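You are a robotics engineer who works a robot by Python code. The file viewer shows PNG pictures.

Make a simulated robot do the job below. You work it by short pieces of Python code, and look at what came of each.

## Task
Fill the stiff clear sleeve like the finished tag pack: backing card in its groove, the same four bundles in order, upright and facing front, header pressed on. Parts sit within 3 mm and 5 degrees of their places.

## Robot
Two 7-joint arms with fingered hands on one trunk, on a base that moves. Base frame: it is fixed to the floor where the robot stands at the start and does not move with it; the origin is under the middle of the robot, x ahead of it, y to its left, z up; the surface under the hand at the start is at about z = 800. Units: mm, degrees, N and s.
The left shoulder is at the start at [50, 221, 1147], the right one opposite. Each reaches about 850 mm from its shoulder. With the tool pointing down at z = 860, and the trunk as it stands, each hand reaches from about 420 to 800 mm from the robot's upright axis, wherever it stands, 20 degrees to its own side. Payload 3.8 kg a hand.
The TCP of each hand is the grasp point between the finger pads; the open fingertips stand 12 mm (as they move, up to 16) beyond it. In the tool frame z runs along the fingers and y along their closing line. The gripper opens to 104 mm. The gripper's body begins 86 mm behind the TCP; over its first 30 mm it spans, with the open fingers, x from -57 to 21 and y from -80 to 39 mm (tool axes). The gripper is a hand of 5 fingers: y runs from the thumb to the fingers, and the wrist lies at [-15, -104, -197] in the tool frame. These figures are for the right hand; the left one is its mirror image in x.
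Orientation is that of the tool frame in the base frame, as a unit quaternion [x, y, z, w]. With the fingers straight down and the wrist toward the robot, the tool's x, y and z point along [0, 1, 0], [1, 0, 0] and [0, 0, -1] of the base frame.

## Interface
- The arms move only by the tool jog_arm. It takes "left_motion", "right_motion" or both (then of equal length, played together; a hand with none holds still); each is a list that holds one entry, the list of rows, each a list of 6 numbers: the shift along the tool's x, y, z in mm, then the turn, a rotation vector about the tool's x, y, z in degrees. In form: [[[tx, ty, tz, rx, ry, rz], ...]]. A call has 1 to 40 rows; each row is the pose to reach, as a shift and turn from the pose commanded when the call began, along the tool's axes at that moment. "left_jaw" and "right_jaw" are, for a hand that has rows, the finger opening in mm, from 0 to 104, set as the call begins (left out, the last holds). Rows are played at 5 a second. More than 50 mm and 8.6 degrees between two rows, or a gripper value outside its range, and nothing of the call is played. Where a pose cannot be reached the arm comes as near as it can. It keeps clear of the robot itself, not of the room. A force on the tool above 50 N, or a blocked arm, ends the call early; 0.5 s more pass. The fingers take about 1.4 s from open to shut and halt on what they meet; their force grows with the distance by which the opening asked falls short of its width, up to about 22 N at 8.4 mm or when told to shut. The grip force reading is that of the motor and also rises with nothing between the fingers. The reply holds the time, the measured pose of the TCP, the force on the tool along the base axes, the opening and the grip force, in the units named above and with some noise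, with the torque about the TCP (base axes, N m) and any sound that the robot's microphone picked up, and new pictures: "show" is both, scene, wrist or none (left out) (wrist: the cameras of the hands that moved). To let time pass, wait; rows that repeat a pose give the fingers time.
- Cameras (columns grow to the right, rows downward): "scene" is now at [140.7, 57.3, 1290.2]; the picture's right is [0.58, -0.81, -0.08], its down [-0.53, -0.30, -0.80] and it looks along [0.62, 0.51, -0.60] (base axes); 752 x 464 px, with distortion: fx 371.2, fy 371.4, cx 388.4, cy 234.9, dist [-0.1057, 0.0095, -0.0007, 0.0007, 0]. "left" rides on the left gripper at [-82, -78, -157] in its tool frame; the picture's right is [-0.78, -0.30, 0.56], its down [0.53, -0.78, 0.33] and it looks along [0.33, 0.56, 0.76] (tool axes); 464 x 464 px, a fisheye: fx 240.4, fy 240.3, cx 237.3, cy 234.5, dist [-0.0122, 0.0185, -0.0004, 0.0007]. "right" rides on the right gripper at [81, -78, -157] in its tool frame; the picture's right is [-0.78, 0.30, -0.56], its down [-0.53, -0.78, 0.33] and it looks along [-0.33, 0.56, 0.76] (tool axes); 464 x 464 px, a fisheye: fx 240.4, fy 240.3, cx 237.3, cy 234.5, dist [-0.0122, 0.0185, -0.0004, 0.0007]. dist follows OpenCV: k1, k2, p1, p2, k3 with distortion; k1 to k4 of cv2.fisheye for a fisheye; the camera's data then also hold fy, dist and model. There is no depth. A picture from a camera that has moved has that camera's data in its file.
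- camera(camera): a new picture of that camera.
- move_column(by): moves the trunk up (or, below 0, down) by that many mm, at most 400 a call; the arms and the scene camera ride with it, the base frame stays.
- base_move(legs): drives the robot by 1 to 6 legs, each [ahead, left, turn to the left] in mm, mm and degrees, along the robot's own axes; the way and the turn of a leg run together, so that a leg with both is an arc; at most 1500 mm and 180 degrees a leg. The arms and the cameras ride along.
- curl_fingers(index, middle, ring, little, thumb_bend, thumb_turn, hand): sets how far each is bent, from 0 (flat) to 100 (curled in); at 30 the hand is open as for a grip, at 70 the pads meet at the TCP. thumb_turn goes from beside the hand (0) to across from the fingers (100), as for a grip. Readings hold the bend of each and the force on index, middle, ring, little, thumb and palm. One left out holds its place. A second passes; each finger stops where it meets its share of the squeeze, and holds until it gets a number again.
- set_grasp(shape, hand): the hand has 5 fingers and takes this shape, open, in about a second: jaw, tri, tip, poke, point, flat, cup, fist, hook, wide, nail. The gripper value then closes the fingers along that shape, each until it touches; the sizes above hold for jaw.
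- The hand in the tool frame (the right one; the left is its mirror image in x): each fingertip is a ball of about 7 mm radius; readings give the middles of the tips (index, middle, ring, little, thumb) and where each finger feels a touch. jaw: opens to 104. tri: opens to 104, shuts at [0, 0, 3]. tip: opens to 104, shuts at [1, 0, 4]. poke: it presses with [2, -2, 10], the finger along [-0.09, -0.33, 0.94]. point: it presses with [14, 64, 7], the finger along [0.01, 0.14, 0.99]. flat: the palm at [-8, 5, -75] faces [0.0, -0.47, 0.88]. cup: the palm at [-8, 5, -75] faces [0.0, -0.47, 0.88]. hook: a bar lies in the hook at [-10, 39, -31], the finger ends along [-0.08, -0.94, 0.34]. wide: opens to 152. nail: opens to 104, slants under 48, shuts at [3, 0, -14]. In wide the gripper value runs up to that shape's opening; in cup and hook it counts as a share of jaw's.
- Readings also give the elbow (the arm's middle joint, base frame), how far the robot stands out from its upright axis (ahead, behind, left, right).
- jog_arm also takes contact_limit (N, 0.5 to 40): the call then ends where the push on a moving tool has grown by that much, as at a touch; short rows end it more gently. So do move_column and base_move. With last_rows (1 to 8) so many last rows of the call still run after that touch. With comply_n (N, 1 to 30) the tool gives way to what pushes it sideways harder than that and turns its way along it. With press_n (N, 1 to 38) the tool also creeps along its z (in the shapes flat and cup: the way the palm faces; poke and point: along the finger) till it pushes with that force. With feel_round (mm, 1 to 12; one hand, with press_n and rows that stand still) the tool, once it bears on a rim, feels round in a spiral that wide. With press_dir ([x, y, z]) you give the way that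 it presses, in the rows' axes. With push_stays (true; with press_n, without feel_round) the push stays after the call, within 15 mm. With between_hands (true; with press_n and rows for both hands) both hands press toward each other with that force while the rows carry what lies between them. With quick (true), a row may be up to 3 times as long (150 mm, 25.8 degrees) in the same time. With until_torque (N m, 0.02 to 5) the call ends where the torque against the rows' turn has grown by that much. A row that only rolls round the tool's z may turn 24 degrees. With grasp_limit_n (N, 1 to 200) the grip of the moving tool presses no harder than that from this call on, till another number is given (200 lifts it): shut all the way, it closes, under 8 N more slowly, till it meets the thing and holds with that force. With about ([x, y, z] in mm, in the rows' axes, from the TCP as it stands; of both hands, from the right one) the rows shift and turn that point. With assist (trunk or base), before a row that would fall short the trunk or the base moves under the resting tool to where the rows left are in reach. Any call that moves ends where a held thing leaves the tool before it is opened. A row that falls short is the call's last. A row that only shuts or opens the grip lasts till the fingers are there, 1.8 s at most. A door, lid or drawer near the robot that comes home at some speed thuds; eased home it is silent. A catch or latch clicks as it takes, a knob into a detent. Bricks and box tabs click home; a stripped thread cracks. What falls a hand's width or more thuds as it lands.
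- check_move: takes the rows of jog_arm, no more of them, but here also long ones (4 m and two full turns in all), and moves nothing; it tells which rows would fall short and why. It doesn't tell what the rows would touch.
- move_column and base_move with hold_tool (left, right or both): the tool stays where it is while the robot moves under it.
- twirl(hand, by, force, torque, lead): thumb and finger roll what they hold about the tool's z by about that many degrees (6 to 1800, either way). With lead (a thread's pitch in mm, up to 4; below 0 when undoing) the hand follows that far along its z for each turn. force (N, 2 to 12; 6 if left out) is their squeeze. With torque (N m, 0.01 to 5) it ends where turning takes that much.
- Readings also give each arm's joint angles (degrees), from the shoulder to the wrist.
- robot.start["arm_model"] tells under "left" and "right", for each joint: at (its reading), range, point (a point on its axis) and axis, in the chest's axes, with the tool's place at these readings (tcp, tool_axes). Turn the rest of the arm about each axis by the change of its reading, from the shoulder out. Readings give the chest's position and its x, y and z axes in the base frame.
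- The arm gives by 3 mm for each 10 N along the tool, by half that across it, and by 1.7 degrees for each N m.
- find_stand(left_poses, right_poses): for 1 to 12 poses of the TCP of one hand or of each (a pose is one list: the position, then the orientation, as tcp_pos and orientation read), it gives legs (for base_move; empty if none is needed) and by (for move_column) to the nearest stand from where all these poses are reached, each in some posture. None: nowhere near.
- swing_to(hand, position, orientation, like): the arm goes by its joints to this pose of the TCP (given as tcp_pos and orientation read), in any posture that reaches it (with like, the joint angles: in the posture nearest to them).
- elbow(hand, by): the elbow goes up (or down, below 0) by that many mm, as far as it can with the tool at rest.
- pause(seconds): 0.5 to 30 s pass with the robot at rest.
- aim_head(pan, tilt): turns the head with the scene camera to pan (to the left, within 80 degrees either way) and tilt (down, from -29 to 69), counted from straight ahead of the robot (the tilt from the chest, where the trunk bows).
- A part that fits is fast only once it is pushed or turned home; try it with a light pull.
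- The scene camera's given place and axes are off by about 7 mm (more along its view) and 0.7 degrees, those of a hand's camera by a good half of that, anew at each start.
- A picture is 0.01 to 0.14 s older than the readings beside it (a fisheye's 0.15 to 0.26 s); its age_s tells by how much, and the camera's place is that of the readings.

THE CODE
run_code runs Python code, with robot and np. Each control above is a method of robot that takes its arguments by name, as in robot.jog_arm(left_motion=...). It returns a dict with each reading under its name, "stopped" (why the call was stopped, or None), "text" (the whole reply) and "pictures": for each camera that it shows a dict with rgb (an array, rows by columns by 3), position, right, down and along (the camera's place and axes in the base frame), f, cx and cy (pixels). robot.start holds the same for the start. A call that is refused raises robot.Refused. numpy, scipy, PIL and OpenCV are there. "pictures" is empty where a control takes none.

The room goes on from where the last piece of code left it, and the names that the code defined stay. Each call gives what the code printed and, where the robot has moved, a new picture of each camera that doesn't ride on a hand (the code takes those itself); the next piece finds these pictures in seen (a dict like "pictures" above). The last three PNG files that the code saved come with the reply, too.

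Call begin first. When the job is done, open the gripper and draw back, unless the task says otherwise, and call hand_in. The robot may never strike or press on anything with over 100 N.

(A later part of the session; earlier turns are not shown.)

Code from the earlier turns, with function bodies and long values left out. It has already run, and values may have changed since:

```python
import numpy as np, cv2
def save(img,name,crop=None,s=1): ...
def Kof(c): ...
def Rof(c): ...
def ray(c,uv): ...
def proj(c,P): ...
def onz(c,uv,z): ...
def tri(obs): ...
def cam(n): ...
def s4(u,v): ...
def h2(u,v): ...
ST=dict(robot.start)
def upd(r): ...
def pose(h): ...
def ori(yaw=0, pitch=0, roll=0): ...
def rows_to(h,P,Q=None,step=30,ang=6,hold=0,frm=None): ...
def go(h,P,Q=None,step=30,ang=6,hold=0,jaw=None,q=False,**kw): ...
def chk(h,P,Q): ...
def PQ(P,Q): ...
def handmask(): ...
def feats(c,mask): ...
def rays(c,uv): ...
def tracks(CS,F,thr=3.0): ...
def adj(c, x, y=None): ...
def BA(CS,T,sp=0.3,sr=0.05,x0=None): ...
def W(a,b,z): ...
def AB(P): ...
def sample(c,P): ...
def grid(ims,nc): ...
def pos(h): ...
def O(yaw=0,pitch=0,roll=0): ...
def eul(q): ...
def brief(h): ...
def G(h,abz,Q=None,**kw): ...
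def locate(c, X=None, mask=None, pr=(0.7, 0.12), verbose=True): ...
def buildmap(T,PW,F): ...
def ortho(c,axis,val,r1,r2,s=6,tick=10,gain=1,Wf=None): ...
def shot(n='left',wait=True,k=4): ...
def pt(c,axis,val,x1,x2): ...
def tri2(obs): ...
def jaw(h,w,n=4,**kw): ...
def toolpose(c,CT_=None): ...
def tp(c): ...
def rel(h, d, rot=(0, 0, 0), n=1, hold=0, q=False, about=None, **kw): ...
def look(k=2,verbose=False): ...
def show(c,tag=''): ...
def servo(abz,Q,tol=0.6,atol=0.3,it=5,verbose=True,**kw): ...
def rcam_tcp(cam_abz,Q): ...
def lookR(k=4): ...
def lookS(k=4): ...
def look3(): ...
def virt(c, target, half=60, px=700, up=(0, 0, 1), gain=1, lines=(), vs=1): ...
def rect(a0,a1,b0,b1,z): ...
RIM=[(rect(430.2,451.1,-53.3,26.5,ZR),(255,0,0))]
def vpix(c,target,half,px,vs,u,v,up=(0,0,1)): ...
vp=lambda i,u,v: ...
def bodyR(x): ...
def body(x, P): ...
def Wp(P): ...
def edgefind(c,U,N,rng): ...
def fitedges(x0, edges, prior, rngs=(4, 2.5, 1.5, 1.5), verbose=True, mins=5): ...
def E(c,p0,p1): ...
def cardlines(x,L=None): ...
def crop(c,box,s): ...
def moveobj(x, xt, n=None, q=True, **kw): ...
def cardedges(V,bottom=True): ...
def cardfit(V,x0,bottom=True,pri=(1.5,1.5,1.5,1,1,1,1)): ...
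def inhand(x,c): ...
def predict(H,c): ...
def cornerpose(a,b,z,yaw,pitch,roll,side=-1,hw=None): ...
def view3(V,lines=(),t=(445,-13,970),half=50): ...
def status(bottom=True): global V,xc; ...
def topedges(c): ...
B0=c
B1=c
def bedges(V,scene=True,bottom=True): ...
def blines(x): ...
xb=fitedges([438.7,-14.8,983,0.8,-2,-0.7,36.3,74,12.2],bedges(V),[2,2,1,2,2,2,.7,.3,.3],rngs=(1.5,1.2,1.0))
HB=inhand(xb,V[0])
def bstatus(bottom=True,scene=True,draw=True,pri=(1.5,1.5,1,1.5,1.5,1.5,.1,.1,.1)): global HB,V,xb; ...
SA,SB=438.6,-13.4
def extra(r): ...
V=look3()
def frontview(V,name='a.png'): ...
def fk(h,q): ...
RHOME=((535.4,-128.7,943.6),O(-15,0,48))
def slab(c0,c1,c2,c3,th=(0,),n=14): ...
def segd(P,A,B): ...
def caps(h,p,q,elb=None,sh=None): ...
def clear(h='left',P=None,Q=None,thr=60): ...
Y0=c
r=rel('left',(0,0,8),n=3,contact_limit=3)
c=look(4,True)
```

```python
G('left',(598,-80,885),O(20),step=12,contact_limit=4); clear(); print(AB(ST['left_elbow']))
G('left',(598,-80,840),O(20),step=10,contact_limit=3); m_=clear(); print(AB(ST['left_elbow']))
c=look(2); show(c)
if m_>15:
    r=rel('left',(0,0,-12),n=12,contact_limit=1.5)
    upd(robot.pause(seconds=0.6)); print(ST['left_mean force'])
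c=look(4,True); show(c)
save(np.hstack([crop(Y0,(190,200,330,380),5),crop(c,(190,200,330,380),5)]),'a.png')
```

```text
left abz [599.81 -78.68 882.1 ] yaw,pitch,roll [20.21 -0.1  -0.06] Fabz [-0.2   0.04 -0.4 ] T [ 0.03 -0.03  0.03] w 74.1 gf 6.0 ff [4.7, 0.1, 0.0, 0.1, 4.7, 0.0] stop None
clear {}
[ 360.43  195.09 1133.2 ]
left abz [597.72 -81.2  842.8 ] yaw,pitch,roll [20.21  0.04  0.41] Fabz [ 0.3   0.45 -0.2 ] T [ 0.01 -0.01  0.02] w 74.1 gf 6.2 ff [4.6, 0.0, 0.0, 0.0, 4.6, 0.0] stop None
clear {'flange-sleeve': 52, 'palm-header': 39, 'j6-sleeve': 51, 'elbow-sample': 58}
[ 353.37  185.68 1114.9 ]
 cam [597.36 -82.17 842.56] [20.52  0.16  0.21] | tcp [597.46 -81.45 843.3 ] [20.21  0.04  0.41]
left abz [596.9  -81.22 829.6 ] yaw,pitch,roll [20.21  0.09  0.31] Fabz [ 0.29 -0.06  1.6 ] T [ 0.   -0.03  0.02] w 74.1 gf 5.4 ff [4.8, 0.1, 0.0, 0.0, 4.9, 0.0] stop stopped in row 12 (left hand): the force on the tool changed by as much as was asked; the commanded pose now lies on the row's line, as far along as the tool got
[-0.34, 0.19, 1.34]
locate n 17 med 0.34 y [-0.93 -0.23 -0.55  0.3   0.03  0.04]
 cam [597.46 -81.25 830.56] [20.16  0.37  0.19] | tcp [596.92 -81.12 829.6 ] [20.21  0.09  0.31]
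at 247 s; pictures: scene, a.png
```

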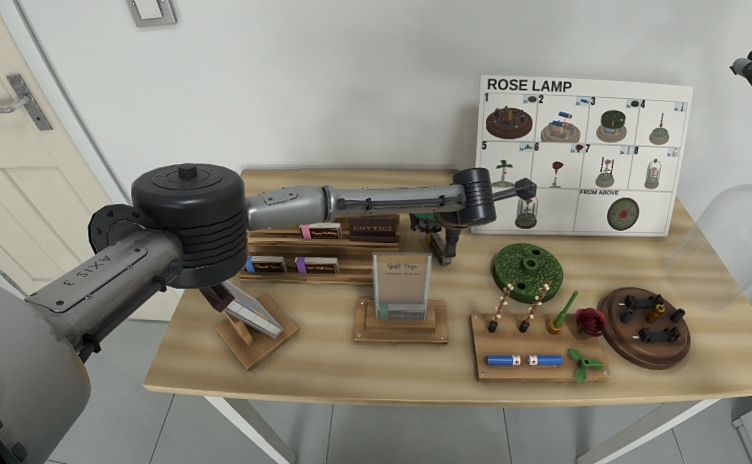

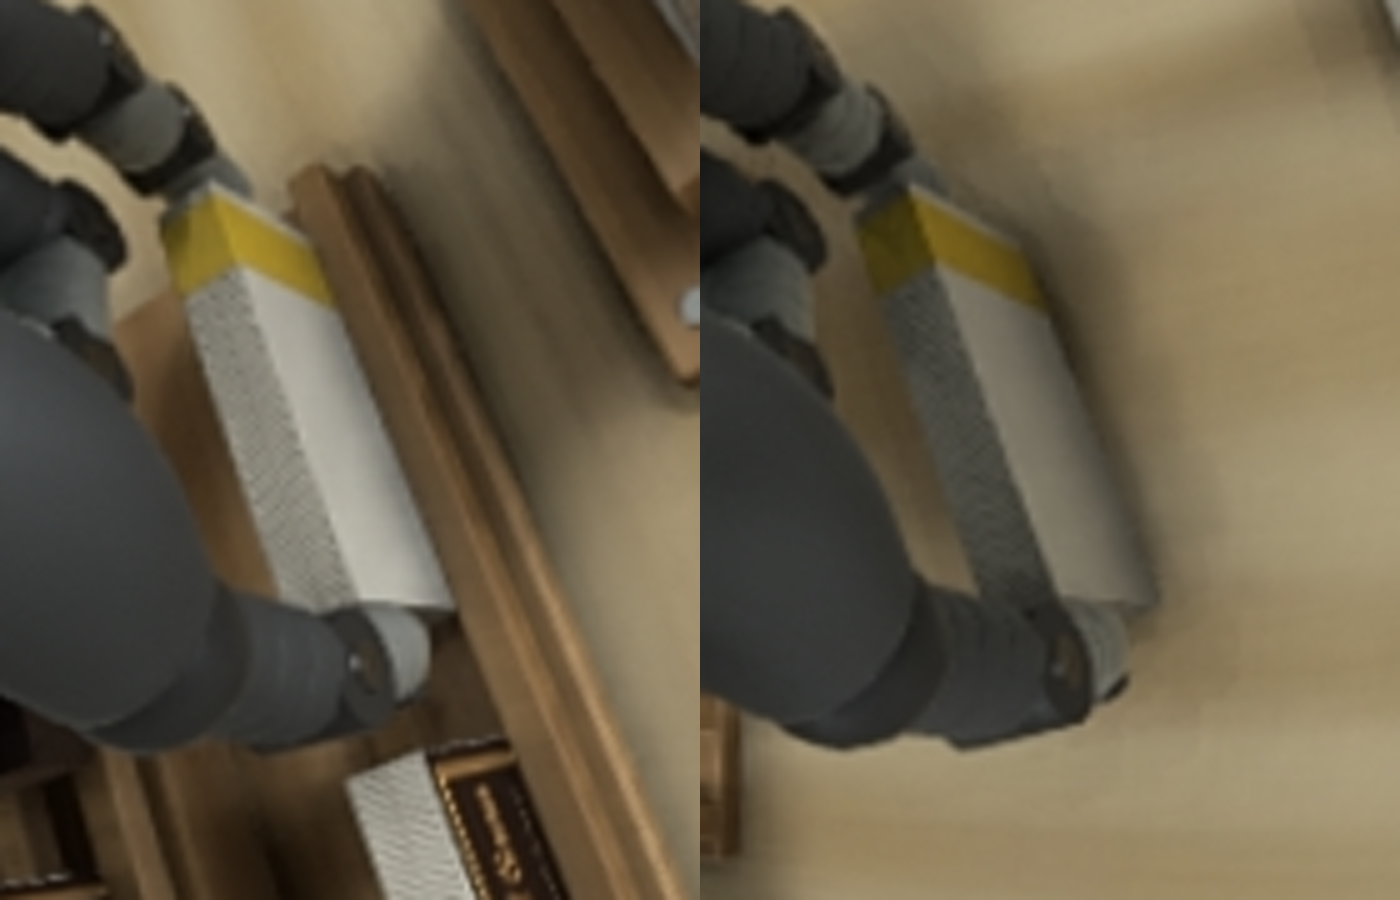

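```python
r=jaw('left',92,n=5); extra(r); brief('left')
rel('left',(0,0,30),n=4,contact_limit=3); YV=[look(4,True)]
rel('left',(0,0,60),n=4); YV.append(look(4,True))
r=upd(robot.set_grasp(shape='tri',hand='left')); jaw('left',32)
print(chk('left',W(597,-81,910),O(-70)).split('\n')[0])
G('left',(597,-81,915),O(-30),ang=5); clear(); YV.append(look(4,True))
G('left',(597,-81,885),O(-70),ang=5); clear(); print(AB(ST['left_elbow'])); YV.append(look(4,True))
save(np.hstack([crop(c,(200,200,380,380),4) for c in YV[1:]][-2:]),'a.png')
```

```text
left abz [597.   -81.24 829.1 ] yaw,pitch,roll [20.21  0.04  0.41] Fabz [ 0.23  0.56 -1.3 ] T [ 0.01 -0.02  0.02] w 95.3 gf 0.0 ff [0.0, 0.0, 0.0, 0.0, 0.0, 0.0] stop None
left abz [596.32 -82.02 860.1 ] yaw,pitch,roll [20.21  0.04  0.41] Fabz [-0.29  0.06 -0.3 ] T [-0.    0.03  0.  ] w 95.3 gf 0.1 ff [0.0, 0.0, 0.1, 0.0, 0.0, 0.1] stop None
locate n 31 med 0.2 y [-0.66 -0.26 -0.05  0.19  0.13  0.08]
left abz [596.1  -81.15 919.9 ] yaw,pitch,roll [20.21  0.04  0.41] Fabz [ 0.29 -0.06  0.3 ] T [0.02 0.02 0.  ] w 95.3 gf 0.0 ff [0.0, 0.1, 0.1, 0.0, 0.0, 0.1] stop None
locate n 53 med 0.3 y [-0.69 -0.32 -0.53  0.01 -0.04 -0.15]
every row is in reach
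left abz [596.94 -81.03 916.3 ] yaw,pitch,roll [-30.28   0.07   0.09] Fabz [ 0.17 -0.14 -0.7 ] T [-0.02 -0.01 -0.02] w 32.2 gf 0.1 ff [0.0, 0.0, 0.0, 0.0, 0.0, 0.0] stop None
clear {}
locate n 121 med 0.2 y [ 0.39 -0.33  0.73  0.25 -0.09 -0.08]
left abz [597.54 -80.64 885.6 ] yaw,pitch,roll [-70.03   0.21   0.3 ] Fabz [-0.07  0.63 -0.1 ] T [-0.   -0.01 -0.01] w 32.2 gf 0.0 ff [0.0, 0.0, 0.1, 0.0, 0.0, 0.1] stop None
clear {}
[ 357.02  262.98 1126.8 ]
locate n 103 med 0.19 y [ 0.54 -0.29 -0.38  0.14 -0.24  0.19]
at 261 s; pictures: scene, a.png
```

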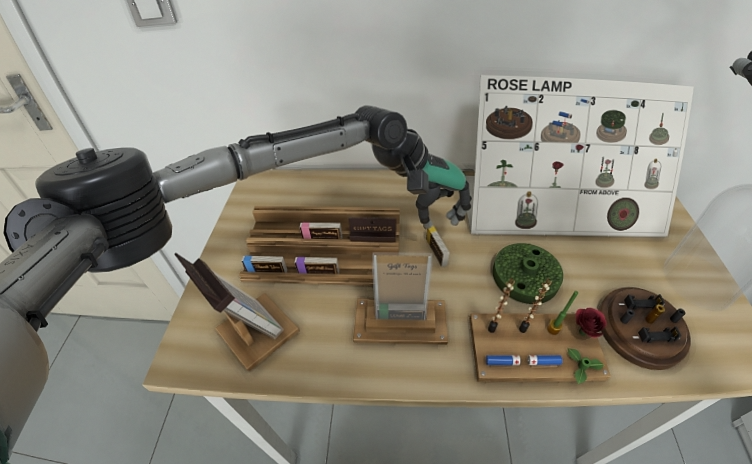

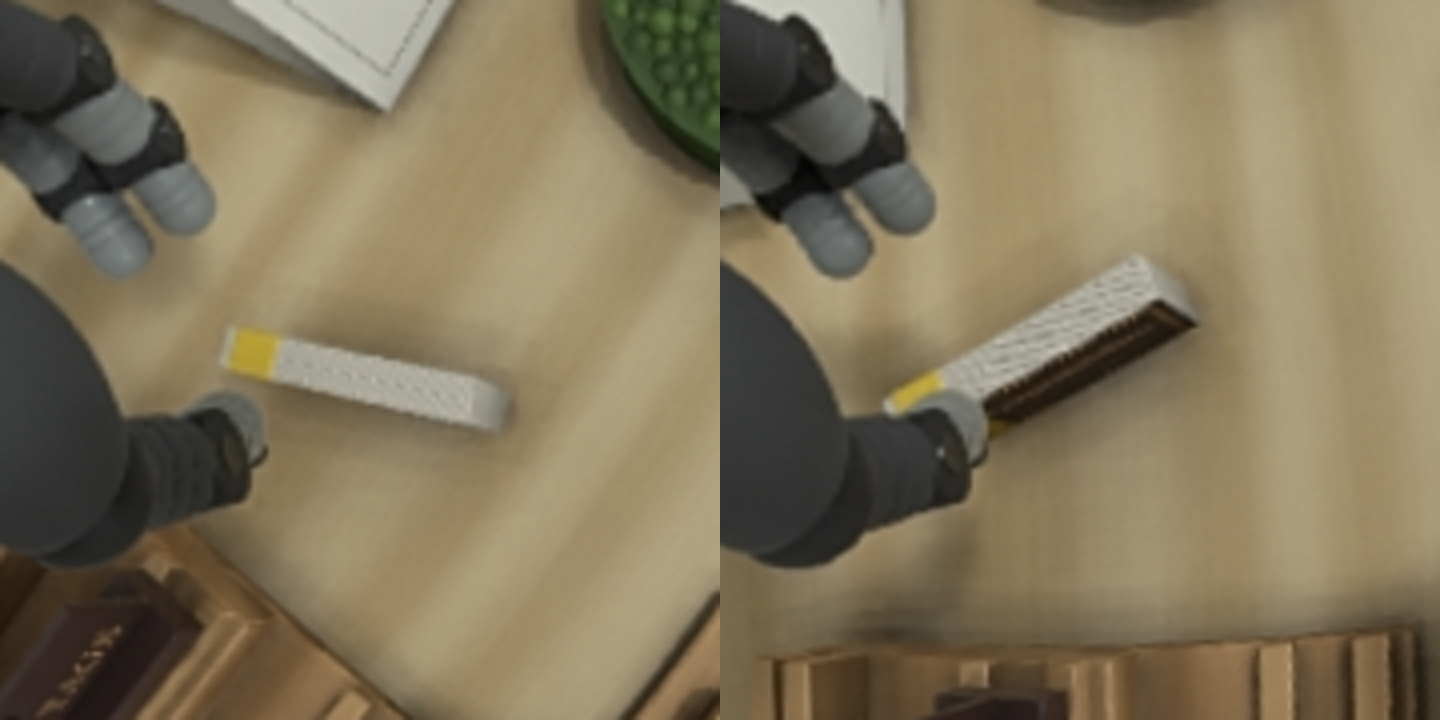

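```python
g=lambda sa,sb:(lambda x:(sa*x[7]/2,sb*x[6]/2,0))
ed=topedges(YV[2])+[E(YV[3],g(1,.5),g(1,-.9)),E(YV[3],g(-1,.3),g(-1,-.9)),E(YV[3],g(.6,-1),g(-.6,-1))]
xy=fitedges([597,-81.5,836,-70,0,0,73.8,12.3],ed,[3,3,.5,3,.1,.1,.3,.3],rngs=(3,1.5,1.2))
Qy=O(xy[3]); off=AB(Qy.apply([0,0.5,0]))
c=servo((xy[0]+off[0],xy[1]+off[1],855),Qy,it=2,tol=0.8,contact_limit=3); clear()
rel('left',(0,0,-24),n=6,contact_limit=2)
c=servo((xy[0]+off[0],xy[1]+off[1],831),Qy,it=2,tol=0.8,contact_limit=2); clear()
save(np.hstack([crop(B0,(200,220,330,340),6),crop(c,(200,220,330,340),6)]),'a.png')
```

```text
fit [596.72 -81.28 835.19 -69.51  -0.     0.02  74.76  12.08] [(30, -0.01, 0.05), (30, 0.0, 0.04), (4, -0.05, 0.06), (4, -0.01, 0.19), (34, -0.01, 0.08), (30, 0.02, 0.12), (4, 0.04, 0.17)]
servo 1 cam [597.33 -81.93 854.8 ] [-69.47   0.06  -0.13] | tcp [597.14 -81.07 855.2 ] [-69.53  -0.21  -0.3 ]
clear {'palm-header': 54, 'cam-sleeve': 44, 'elbow-sample': 59}
left abz [595.01 -80.5  830.3 ] yaw,pitch,roll [-69.53  -0.32  -0.27] Fabz [ 0.69 -1.07  0.2 ] T [ 0.01  0.03 -0.03] w 32.4 gf 0.0 ff [0.0, 0.1, 0.1, 0.0, 0.1, 0.0] stop None
servo 0 cam [596.82 -80.97 831.07] [-69.61  -0.01  -0.19] | tcp [595.06 -80.72 829.9 ] [-69.53  -0.32  -0.27]
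clear {'flange-header': 55, 'palm-header': 35, 'cam-sleeve': 26, 'stalk-sleeve': 40, 'elbow-sample': 48}
at 266 s; pictures: scene, a.png
```

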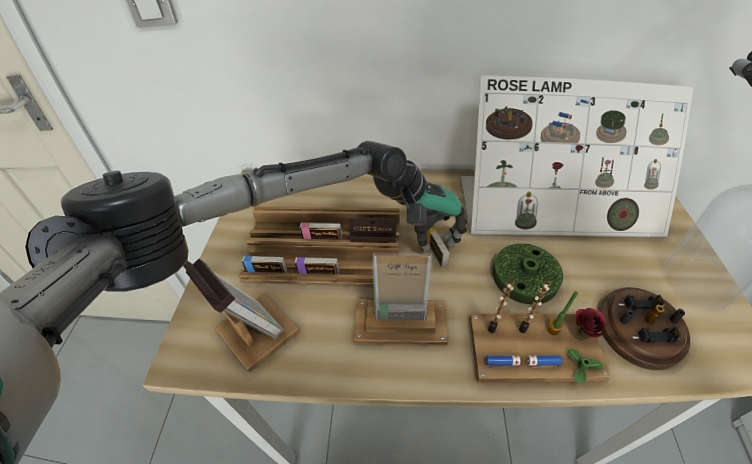

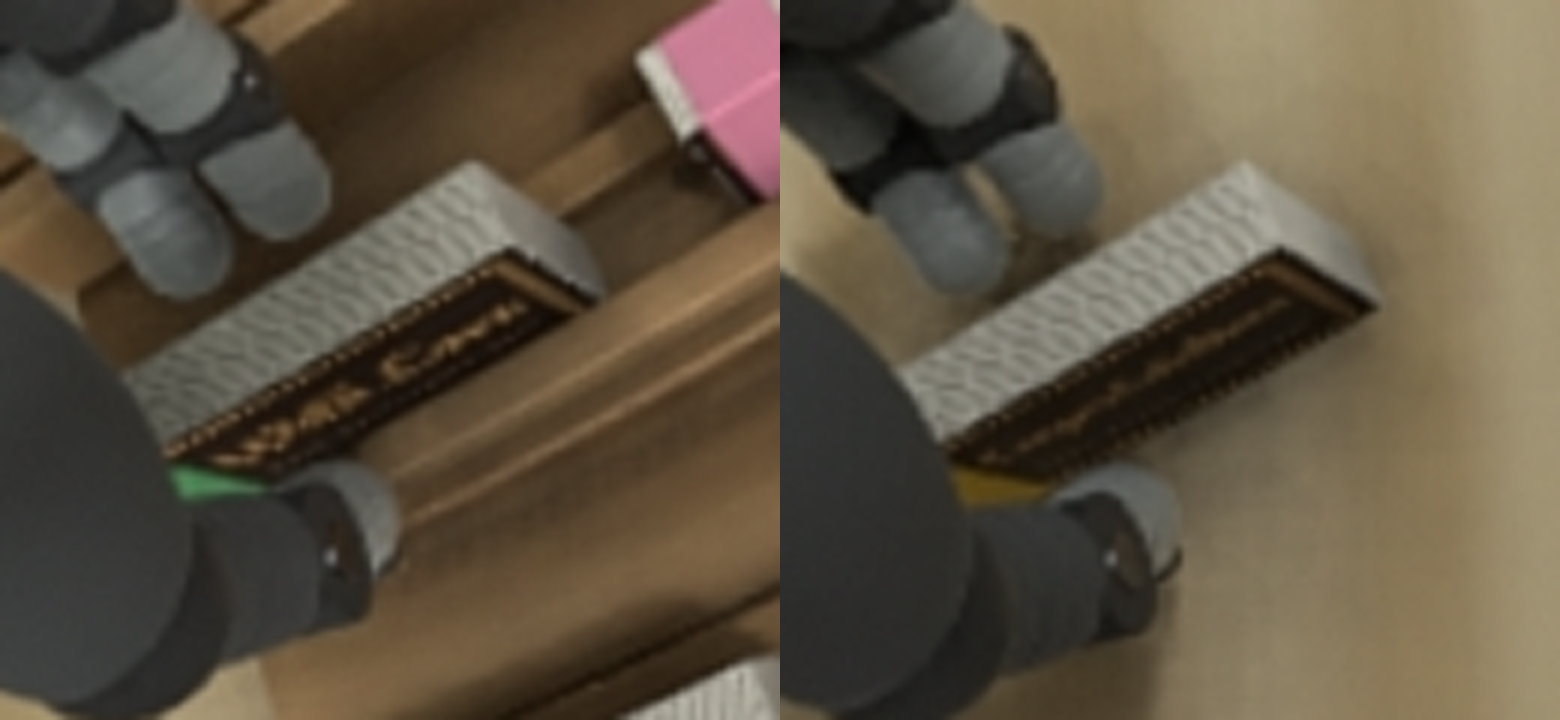

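```python
jaw('left',18,n=3,grasp_limit_n=6)
r=jaw('left',0,n=8,grasp_limit_n=6); brief('left'); print(ST['left_fingertips'],ST['left_touch'])
rel('left',(0,0,20),n=4,contact_limit=4)
c=look(4); Y2=c
G('left',(597,-81,930),None,step=15); clear()
save(np.hstack([crop(B1,(200,220,330,340),6),crop(c,(200,220,330,340),6)]),'a.png')
```

```text
left abz [595.08 -80.62 829.9 ] yaw,pitch,roll [-69.53  -0.21  -0.3 ] Fabz [ 0.62  0.48 -0.6 ] T [ 0.02 -0.01 -0.03] w 9.1 gf 6.4 ff [2.6, 3.1, 0.1, 0.1, 5.6, 0.1] stop None
[[-8.4, 9.8, 4.3], [8.7, 9.6, 4.4], [25.0, -5.3, -64.7], [38.1, -6.4, -70.7], [-0.1, -12.4, 3.1]] [[-8.1, 5.0, 4.2], [8.2, 3.8, 4.2], None, None, [0.4, -6.7, 3.3]]
left abz [595.09 -81.54 850.5 ] yaw,pitch,roll [-69.53  -0.32  -0.27] Fabz [-0.09  0.53  0.3 ] T [-0.01  0.02  0.03] w 9.1 gf 6.6 ff [2.7, 3.0, 0.0, 0.0, 5.6, 0.1] stop None
left abz [597.88 -80.93 929.7 ] yaw,pitch,roll [-69.53  -0.21  -0.3 ] Fabz [-0.22 -0.06 -0.1 ] T [-0.   -0.02  0.  ] w 9.1 gf 6.8 ff [2.7, 2.9, 0.0, 0.0, 5.6, 0.1] stop None
clear {}
at 273 s; pictures: scene, a.png
```

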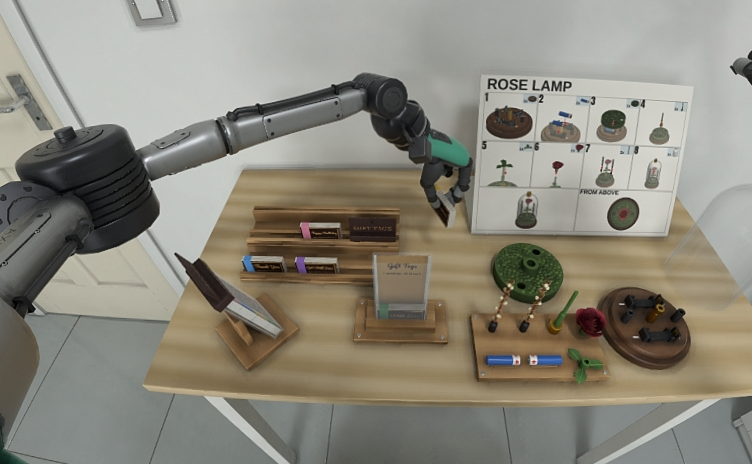

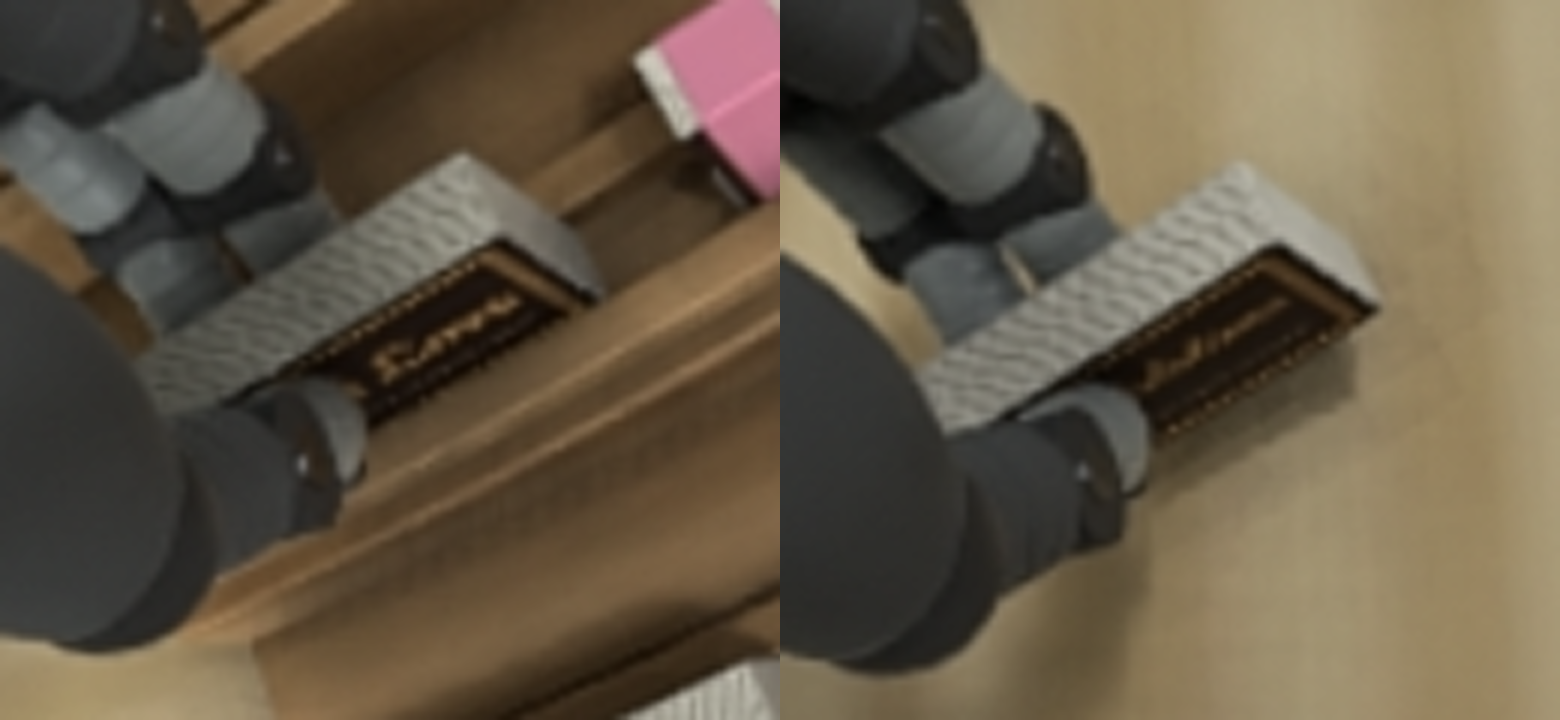

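```python
r=upd(robot.move_column(by=150,hold_tool='right')); brief('left'); brief('right'); print(ST['chest position'])
print(chk('left',W(540,-13,1050),O()).split('\n')[0]); G('left',(540,-13,1050),O(),step=15,ang=4); print(ST['left_joint angles'],AB(ST['left_elbow']))
print(chk('left',W(439,-13.4,1015),O()).split('\n')[0]); G('left',(439,-13.4,1015),O(),step=15); print(ST['left_joint angles'],AB(ST['left_elbow']))
for P,Q in [((520,-200,1030),O(-15,0,45)),RHOME]:
    t=chk('right',W(*P),Q).split('\n')[0]; print(t)
    if not t.startswith('every'): break
    G('right',P,Q,step=20)
print(AB(ST['right_elbow']))
bstatus(scene=False,pri=(2,2,2,2,3,2,.1,.1,.1))
```

```text
left abz [ 596.7   -79.34 1078.1 ] yaw,pitch,roll [-69.42  -0.24  -0.41] Fabz [0.67 0.26 0.  ] T [0.   0.01 0.02] w 8.5 gf 5.8 ff [2.5, 2.9, 0.0, 0.0, 5.4, 0.0] stop None
right abz [ 440.51 -338.92 1200.5 ] yaw,pitch,roll [-10.36  -0.23  25.17] Fabz [-0.48 -0.82 -0.1 ] T [ 0.   -0.03  0.01] w 95.8 gf 0.1 ff [0.1, 0.1, 0.0, 0.0, 0.0, 0.0] stop None
[-28.4, -0.5, 1364.2]
every row is in reach
left abz [ 541.2   -13.71 1052.5 ] yaw,pitch,roll [-0.28  0.22 -0.27] Fabz [-0.18 -0.37 -0.3 ] T [ 0.02 -0.01  0.01] w 8.9 gf 6.1 ff [3.0, 2.8, 0.0, 0.0, 5.8, 0.1] stop None
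[43.8, 27.7, -52.1, 99.1, 18.2, -87.1, 60.8] [ 277.48  283.09 1182.6 ]
every row is in reach
left abz [ 438.71  -13.88 1013.8 ] yaw,pitch,roll [-0.05  0.02  0.16] Fabz [ 0.06  0.29 -0.9 ] T [-0.    0.03  0.01] w 8.6 gf 5.9 ff [2.8, 2.4, 0.0, 0.1, 5.1, 0.0] stop None
[33.4, 31.8, -57.7, 115.6, 10.1, -93.0, 71.2] [ 241.13  310.25 1154.6 ]
every row is in reach
right abz [ 519.6  -197.73 1030.3 ] yaw,pitch,roll [-14.82   0.27  45.01] Fabz [0.24 0.15 0.5 ] T [0.   0.02 0.  ] w 95.8 gf 0.0 ff [0.0, 0.1, 0.0, 0.1, 0.0, 0.0] stop None
every row is in reach
right abz [ 534.81 -129.4   943.6 ] yaw,pitch,roll [-15.35  -0.29  47.72] Fabz [-0.27  0.16  0.1 ] T [ 0.05  0.02 -0.01] w 95.8 gf 0.1 ff [0.0, 0.0, 0.1, 0.0, 0.0, 0.0] stop None
[  97.06 -365.98 1149.3 ]
pred [438.03 -16.2  984.24   1.05  -1.89  -0.98] fit [439.83 -16.53 985.75  -0.4    1.91  -0.85]
at 287 s; pictures: scene, a.png, b.png
```

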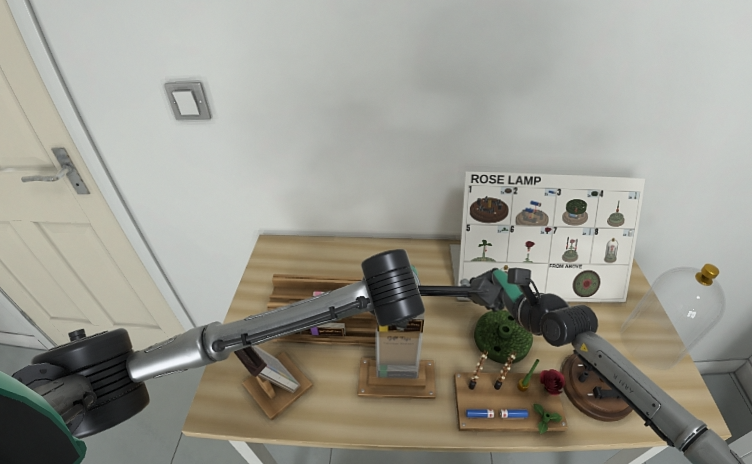

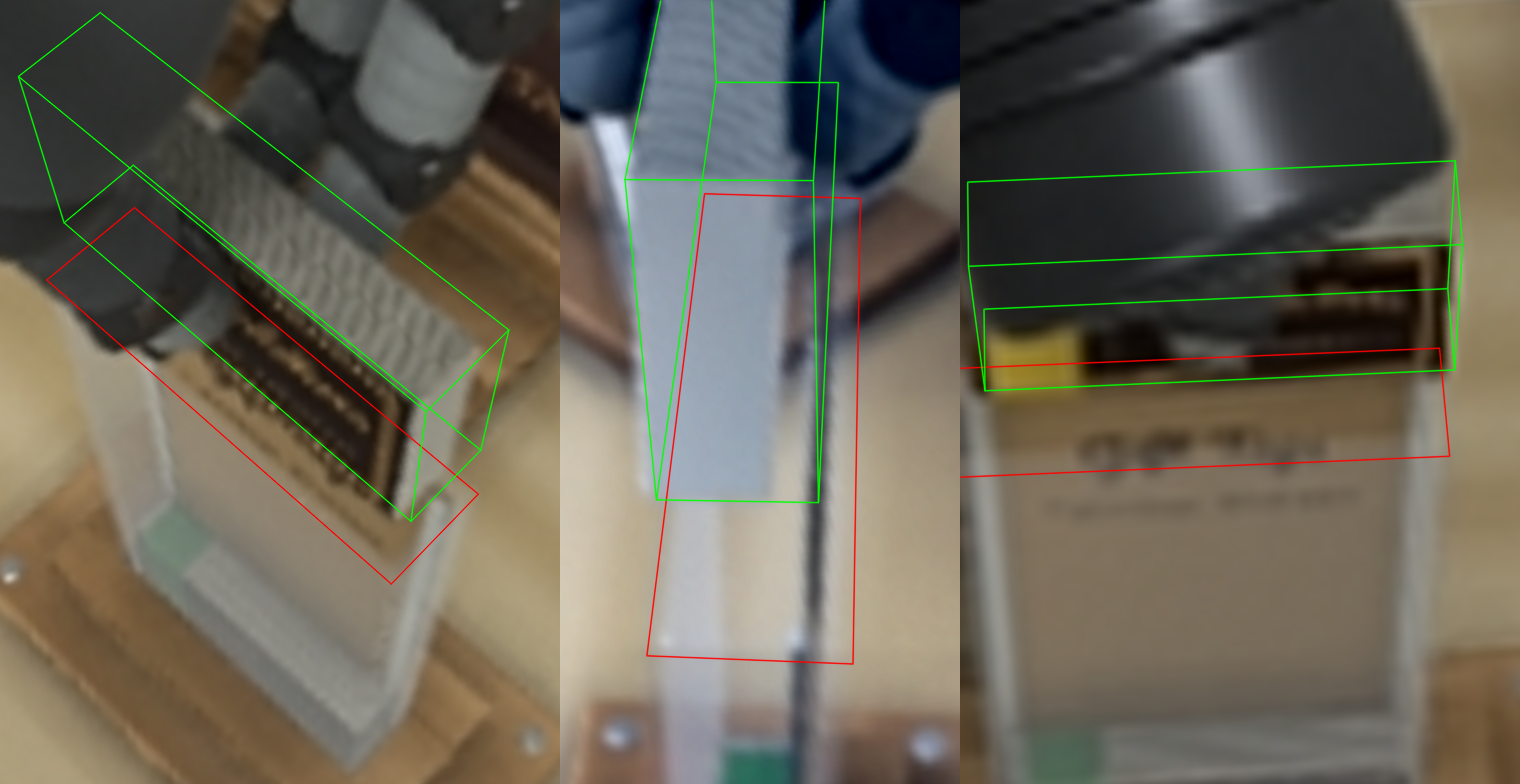

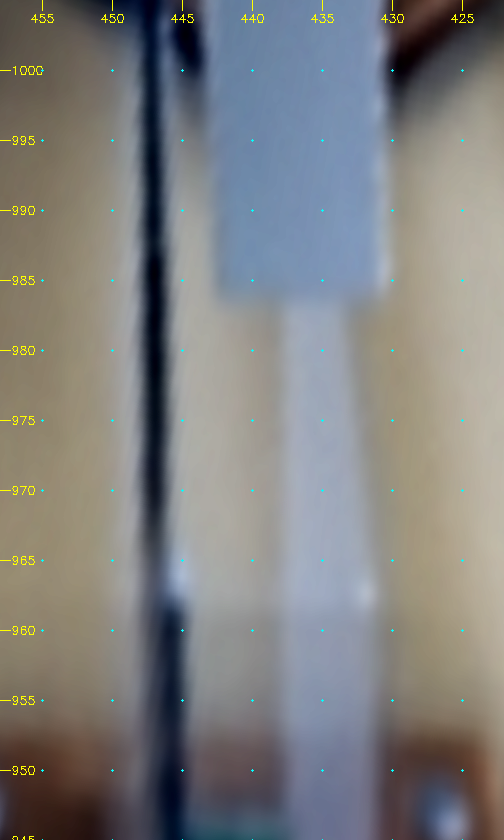

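```python
DIM=[36.0,73.7,12.2]
def bfit(V,x0,scene=False,bottom=True,pri=(2,2,2,2,2,2),rngs=(2,1.5,1.0),verbose=True):
    ed=[(c,(lambda fn:(lambda x:fn(np.r_[x,DIM])))(fn)) for c,fn in bedges(V,scene,bottom)]
    return np.r_[fitedges(x0[:6],ed,pri,rngs=rngs,verbose=verbose),DIM]
def bdraw():
    view3(V,RIM+blines(xb),t=(440,-20,975),half=45)
    save(ortho(V[1],'b',-50.3,(945,1005),(422,458),14,5,gain=2),'b.png')
def bstatus(bottom=True,scene=False,draw=True):
    global V,xb
    V=look3(); xp=predict(HB,V[0]); xb=bfit(V,xp,scene,bottom,verbose=False,rngs=(1.5,1.2,1)); print('pred',xp[:6],'fit',xb[:6])
    if draw: bdraw()
xb=bfit(V,[436.3,-14,984,0,-1,-0.5],scene=True); HB=inhand(xb,V[0]); print(HB[0]); bdraw()
```

```text
fit [436.42 -14.43 985.09  -0.21  -1.11  -0.08] [(16, 0.21, 0.21), (27, -0.17, 0.17), (10, -0.18, 0.18), (9, -0.03, 0.05), (26, 0.94, 0.94), (15, -0.07, 0.07), (22, -0.08, 0.18), (16, 0.16, 0.16), (10, 0.0, 0.07), (29, 0.13, 0.24), (6, -0.68, 0.68), (21, -0.71, 0.71), (7, -0.06, 0.07), (4, -0.22, 0.22)]
[ 0.49 -2.96 29.64]
at 287 s; pictures: a.png, b.png
```

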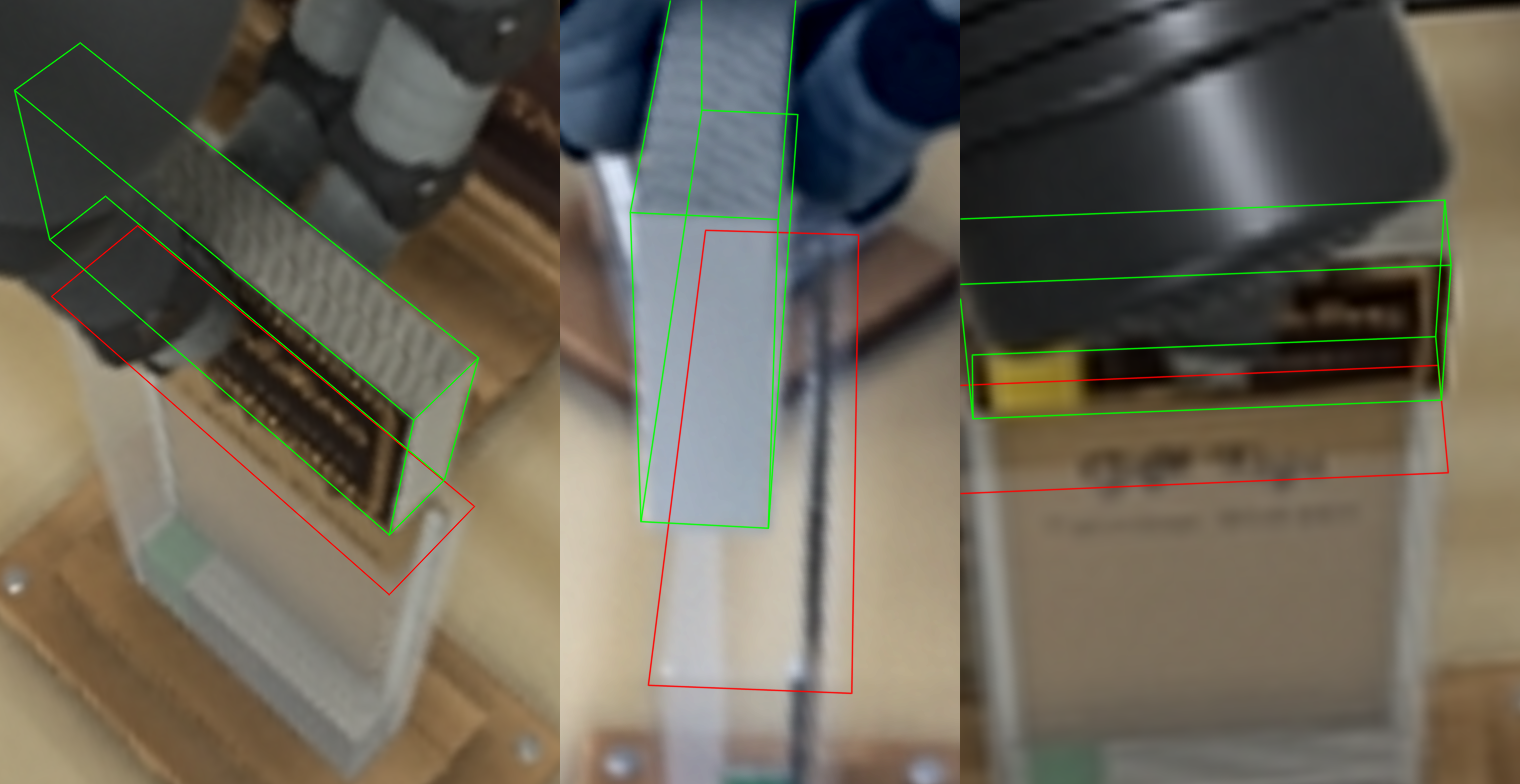

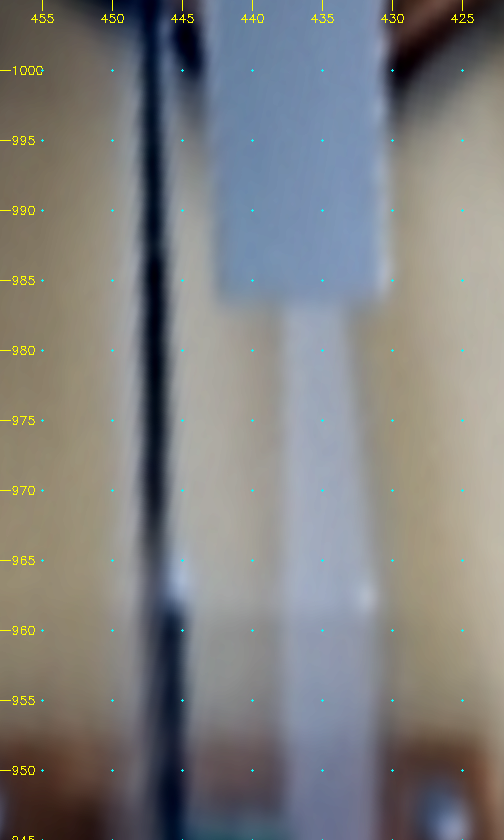

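```python
SA=438.3
moveobj(xb,[SA,SB,967.5,0,0,0],q=False,contact_limit=2)
bstatus()
```

```text
left abz [440.1  -13.16 997.5 ] yaw,pitch,roll [0.52 0.82 0.07] Fabz [ 0.84 -0.39 -0.1 ] T [0. 0. 0.] w 8.7 gf 5.8 ff [3.0, 2.2, 0.0, 0.1, 5.3, 0.0] stop None
pred [437.16 -12.05 967.91   0.27  -0.12   0.02] fit [436.37 -12.27 967.64   1.49  -2.36  -0.33]
at 289 s; pictures: scene, a.png, b.png
```

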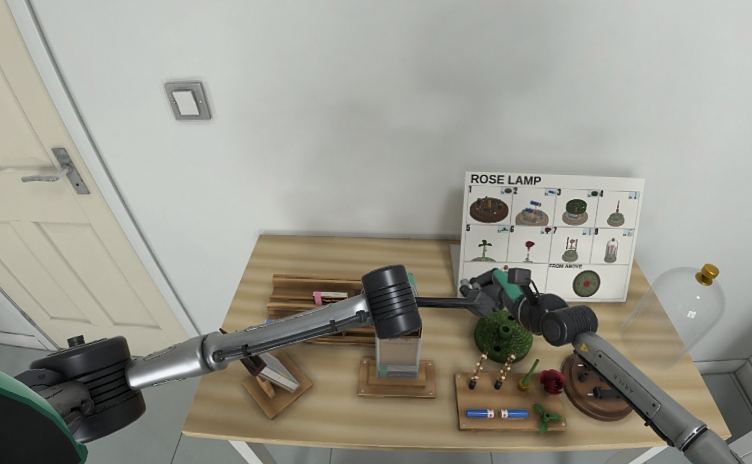

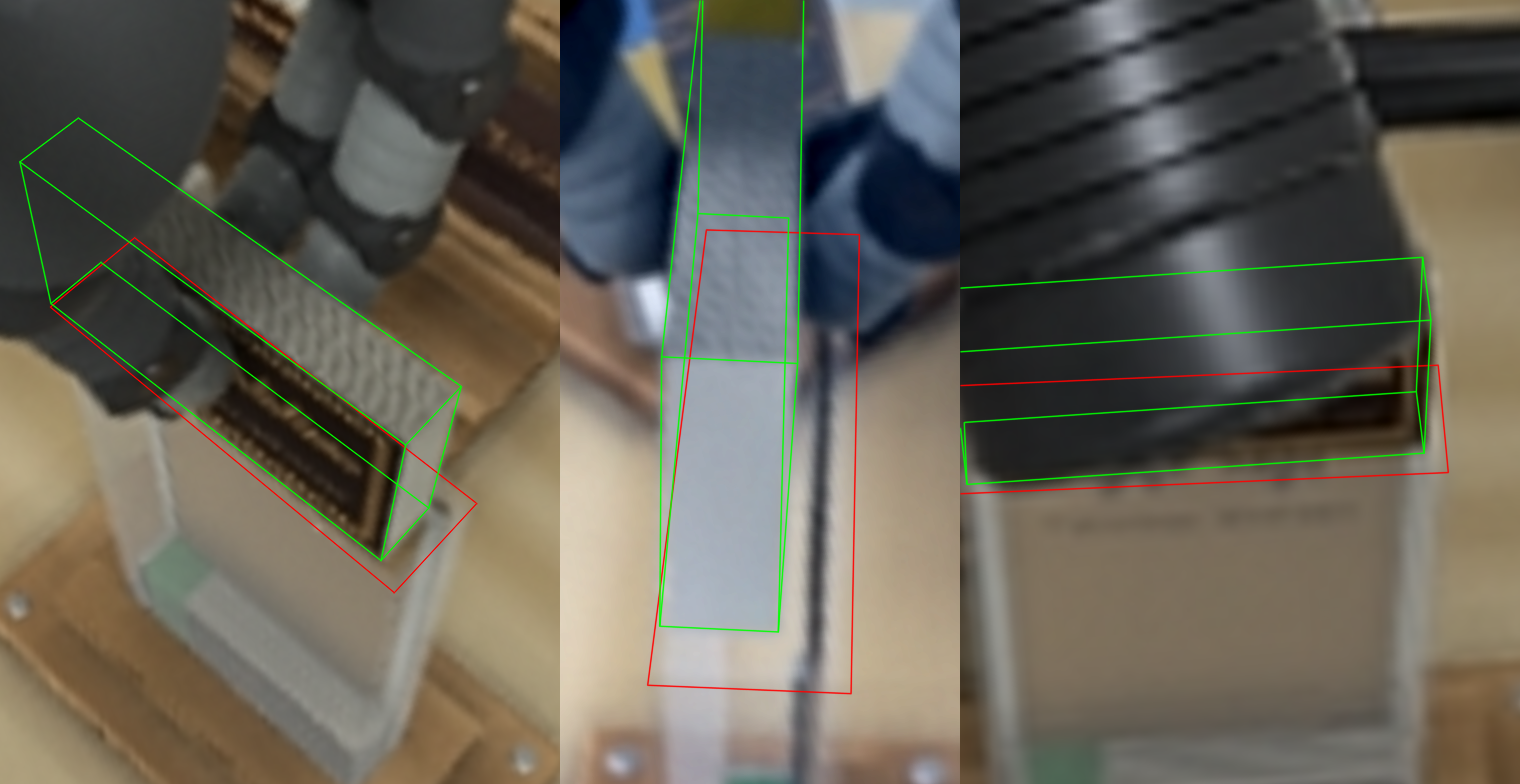

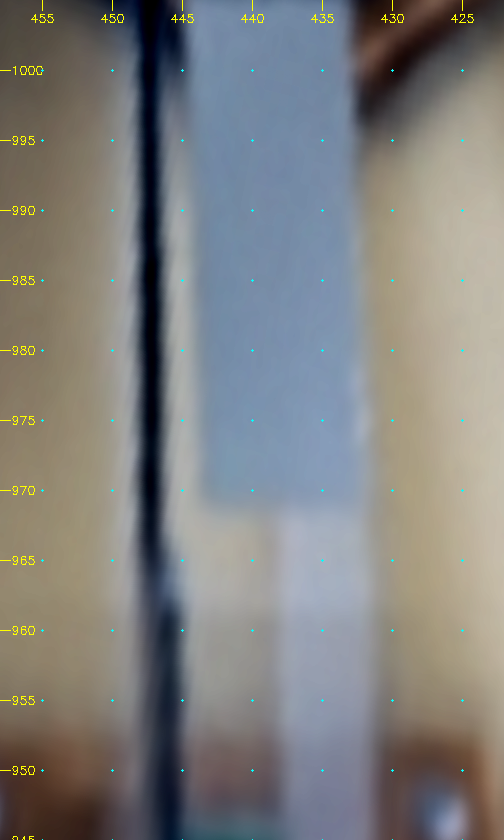

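```python
HB=inhand(xb,V[0]); print(ST['left_fingertips'])
moveobj(xb,[SA+0.1,SB,967,0,0,0],q=False,contact_limit=2)
bstatus(); print(ST['left_fingertips'])
```

```text
[[-8.3, 10.3, 3.7], [7.6, 9.4, 4.1], [24.4, -4.4, -65.7], [36.4, -6.0, -71.3], [0.1, -12.8, 2.8]]
left abz [440.27 -14.73 996.7 ] yaw,pitch,roll [-1.4   3.17  0.84] Fabz [-0.13  0.34 -0.4 ] T [ 0.02 -0.02 -0.01] w 8.7 gf 5.3 ff [3.0, 2.4, 0.0, 0.1, 5.3, 0.1] stop None
pred [437.87 -14.02 967.07  -0.33  -0.03   0.24] fit [437.72 -13.69 967.35   0.09   0.04   1.09]
[[-8.3, 10.3, 3.7], [7.6, 9.4, 4.1], [24.4, -4.4, -65.7], [36.4, -6.0, -71.3], [0.1, -12.8, 2.8]]
at 290 s; pictures: scene, a.png, b.png
```

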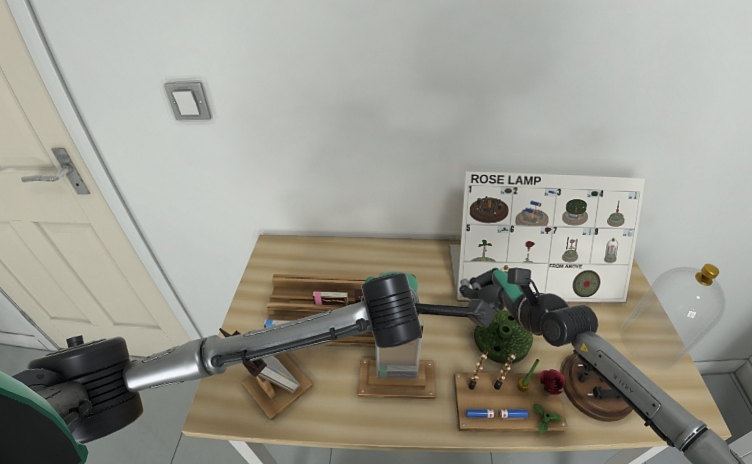

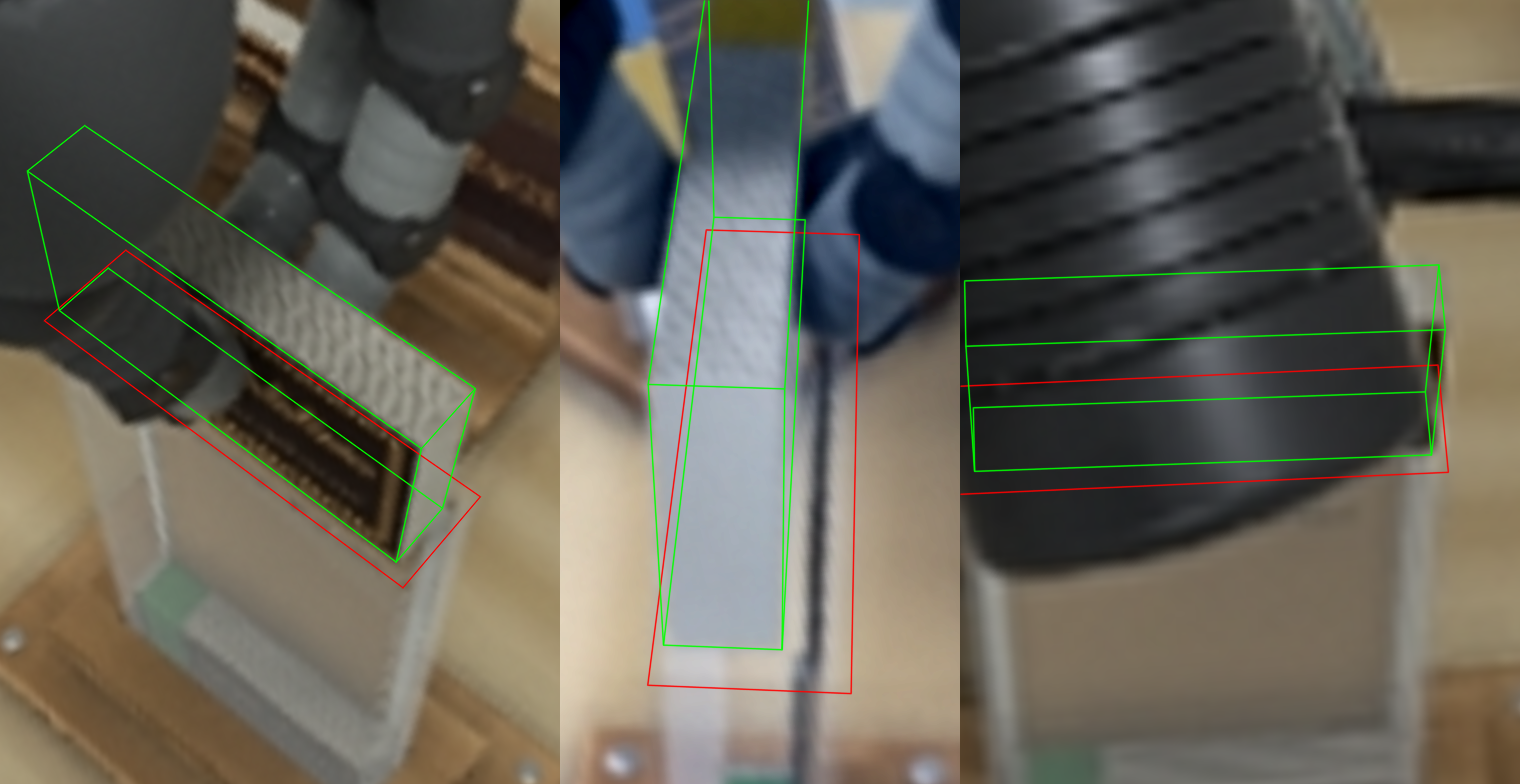

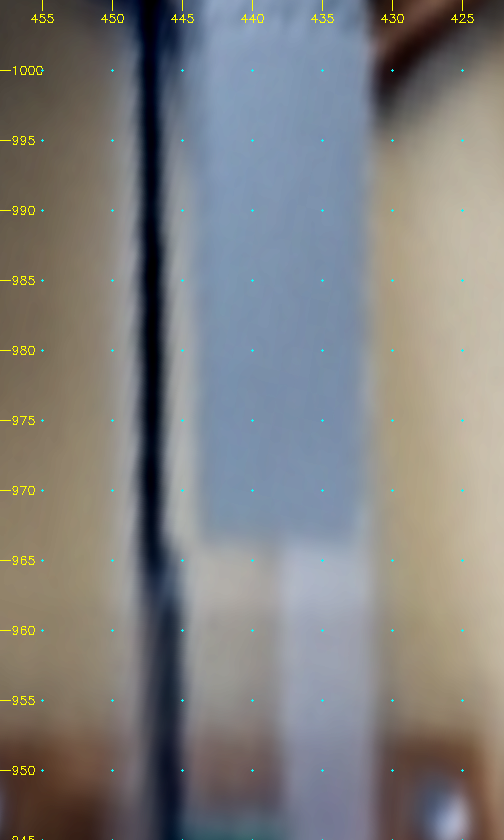

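```python
r=rel('left',(0.7,0.3,-9),n=6,contact_limit=1.5)
bstatus(bottom=False); print(ST['left_fingertips'])
```

```text
left abz [441.71 -13.3  986.8 ] yaw,pitch,roll [-1.32  3.25  0.75] Fabz [ 0.92  0.   -0.3 ] T [-0.02 -0.01  0.  ] w 8.7 gf 6.1 ff [3.1, 2.2, 0.0, 0.0, 5.3, 0.1] stop None
pred [439.06 -13.47 957.49  -0.3   -0.05   0.22] fit [438.98 -13.4  957.67  -0.37  -0.34   0.3 ]
[[-8.3, 10.3, 3.7], [7.6, 9.4, 4.1], [24.4, -4.4, -65.7], [36.4, -6.0, -71.3], [0.1, -12.8, 2.8]]
at 292 s; pictures: scene, a.png, b.png
```

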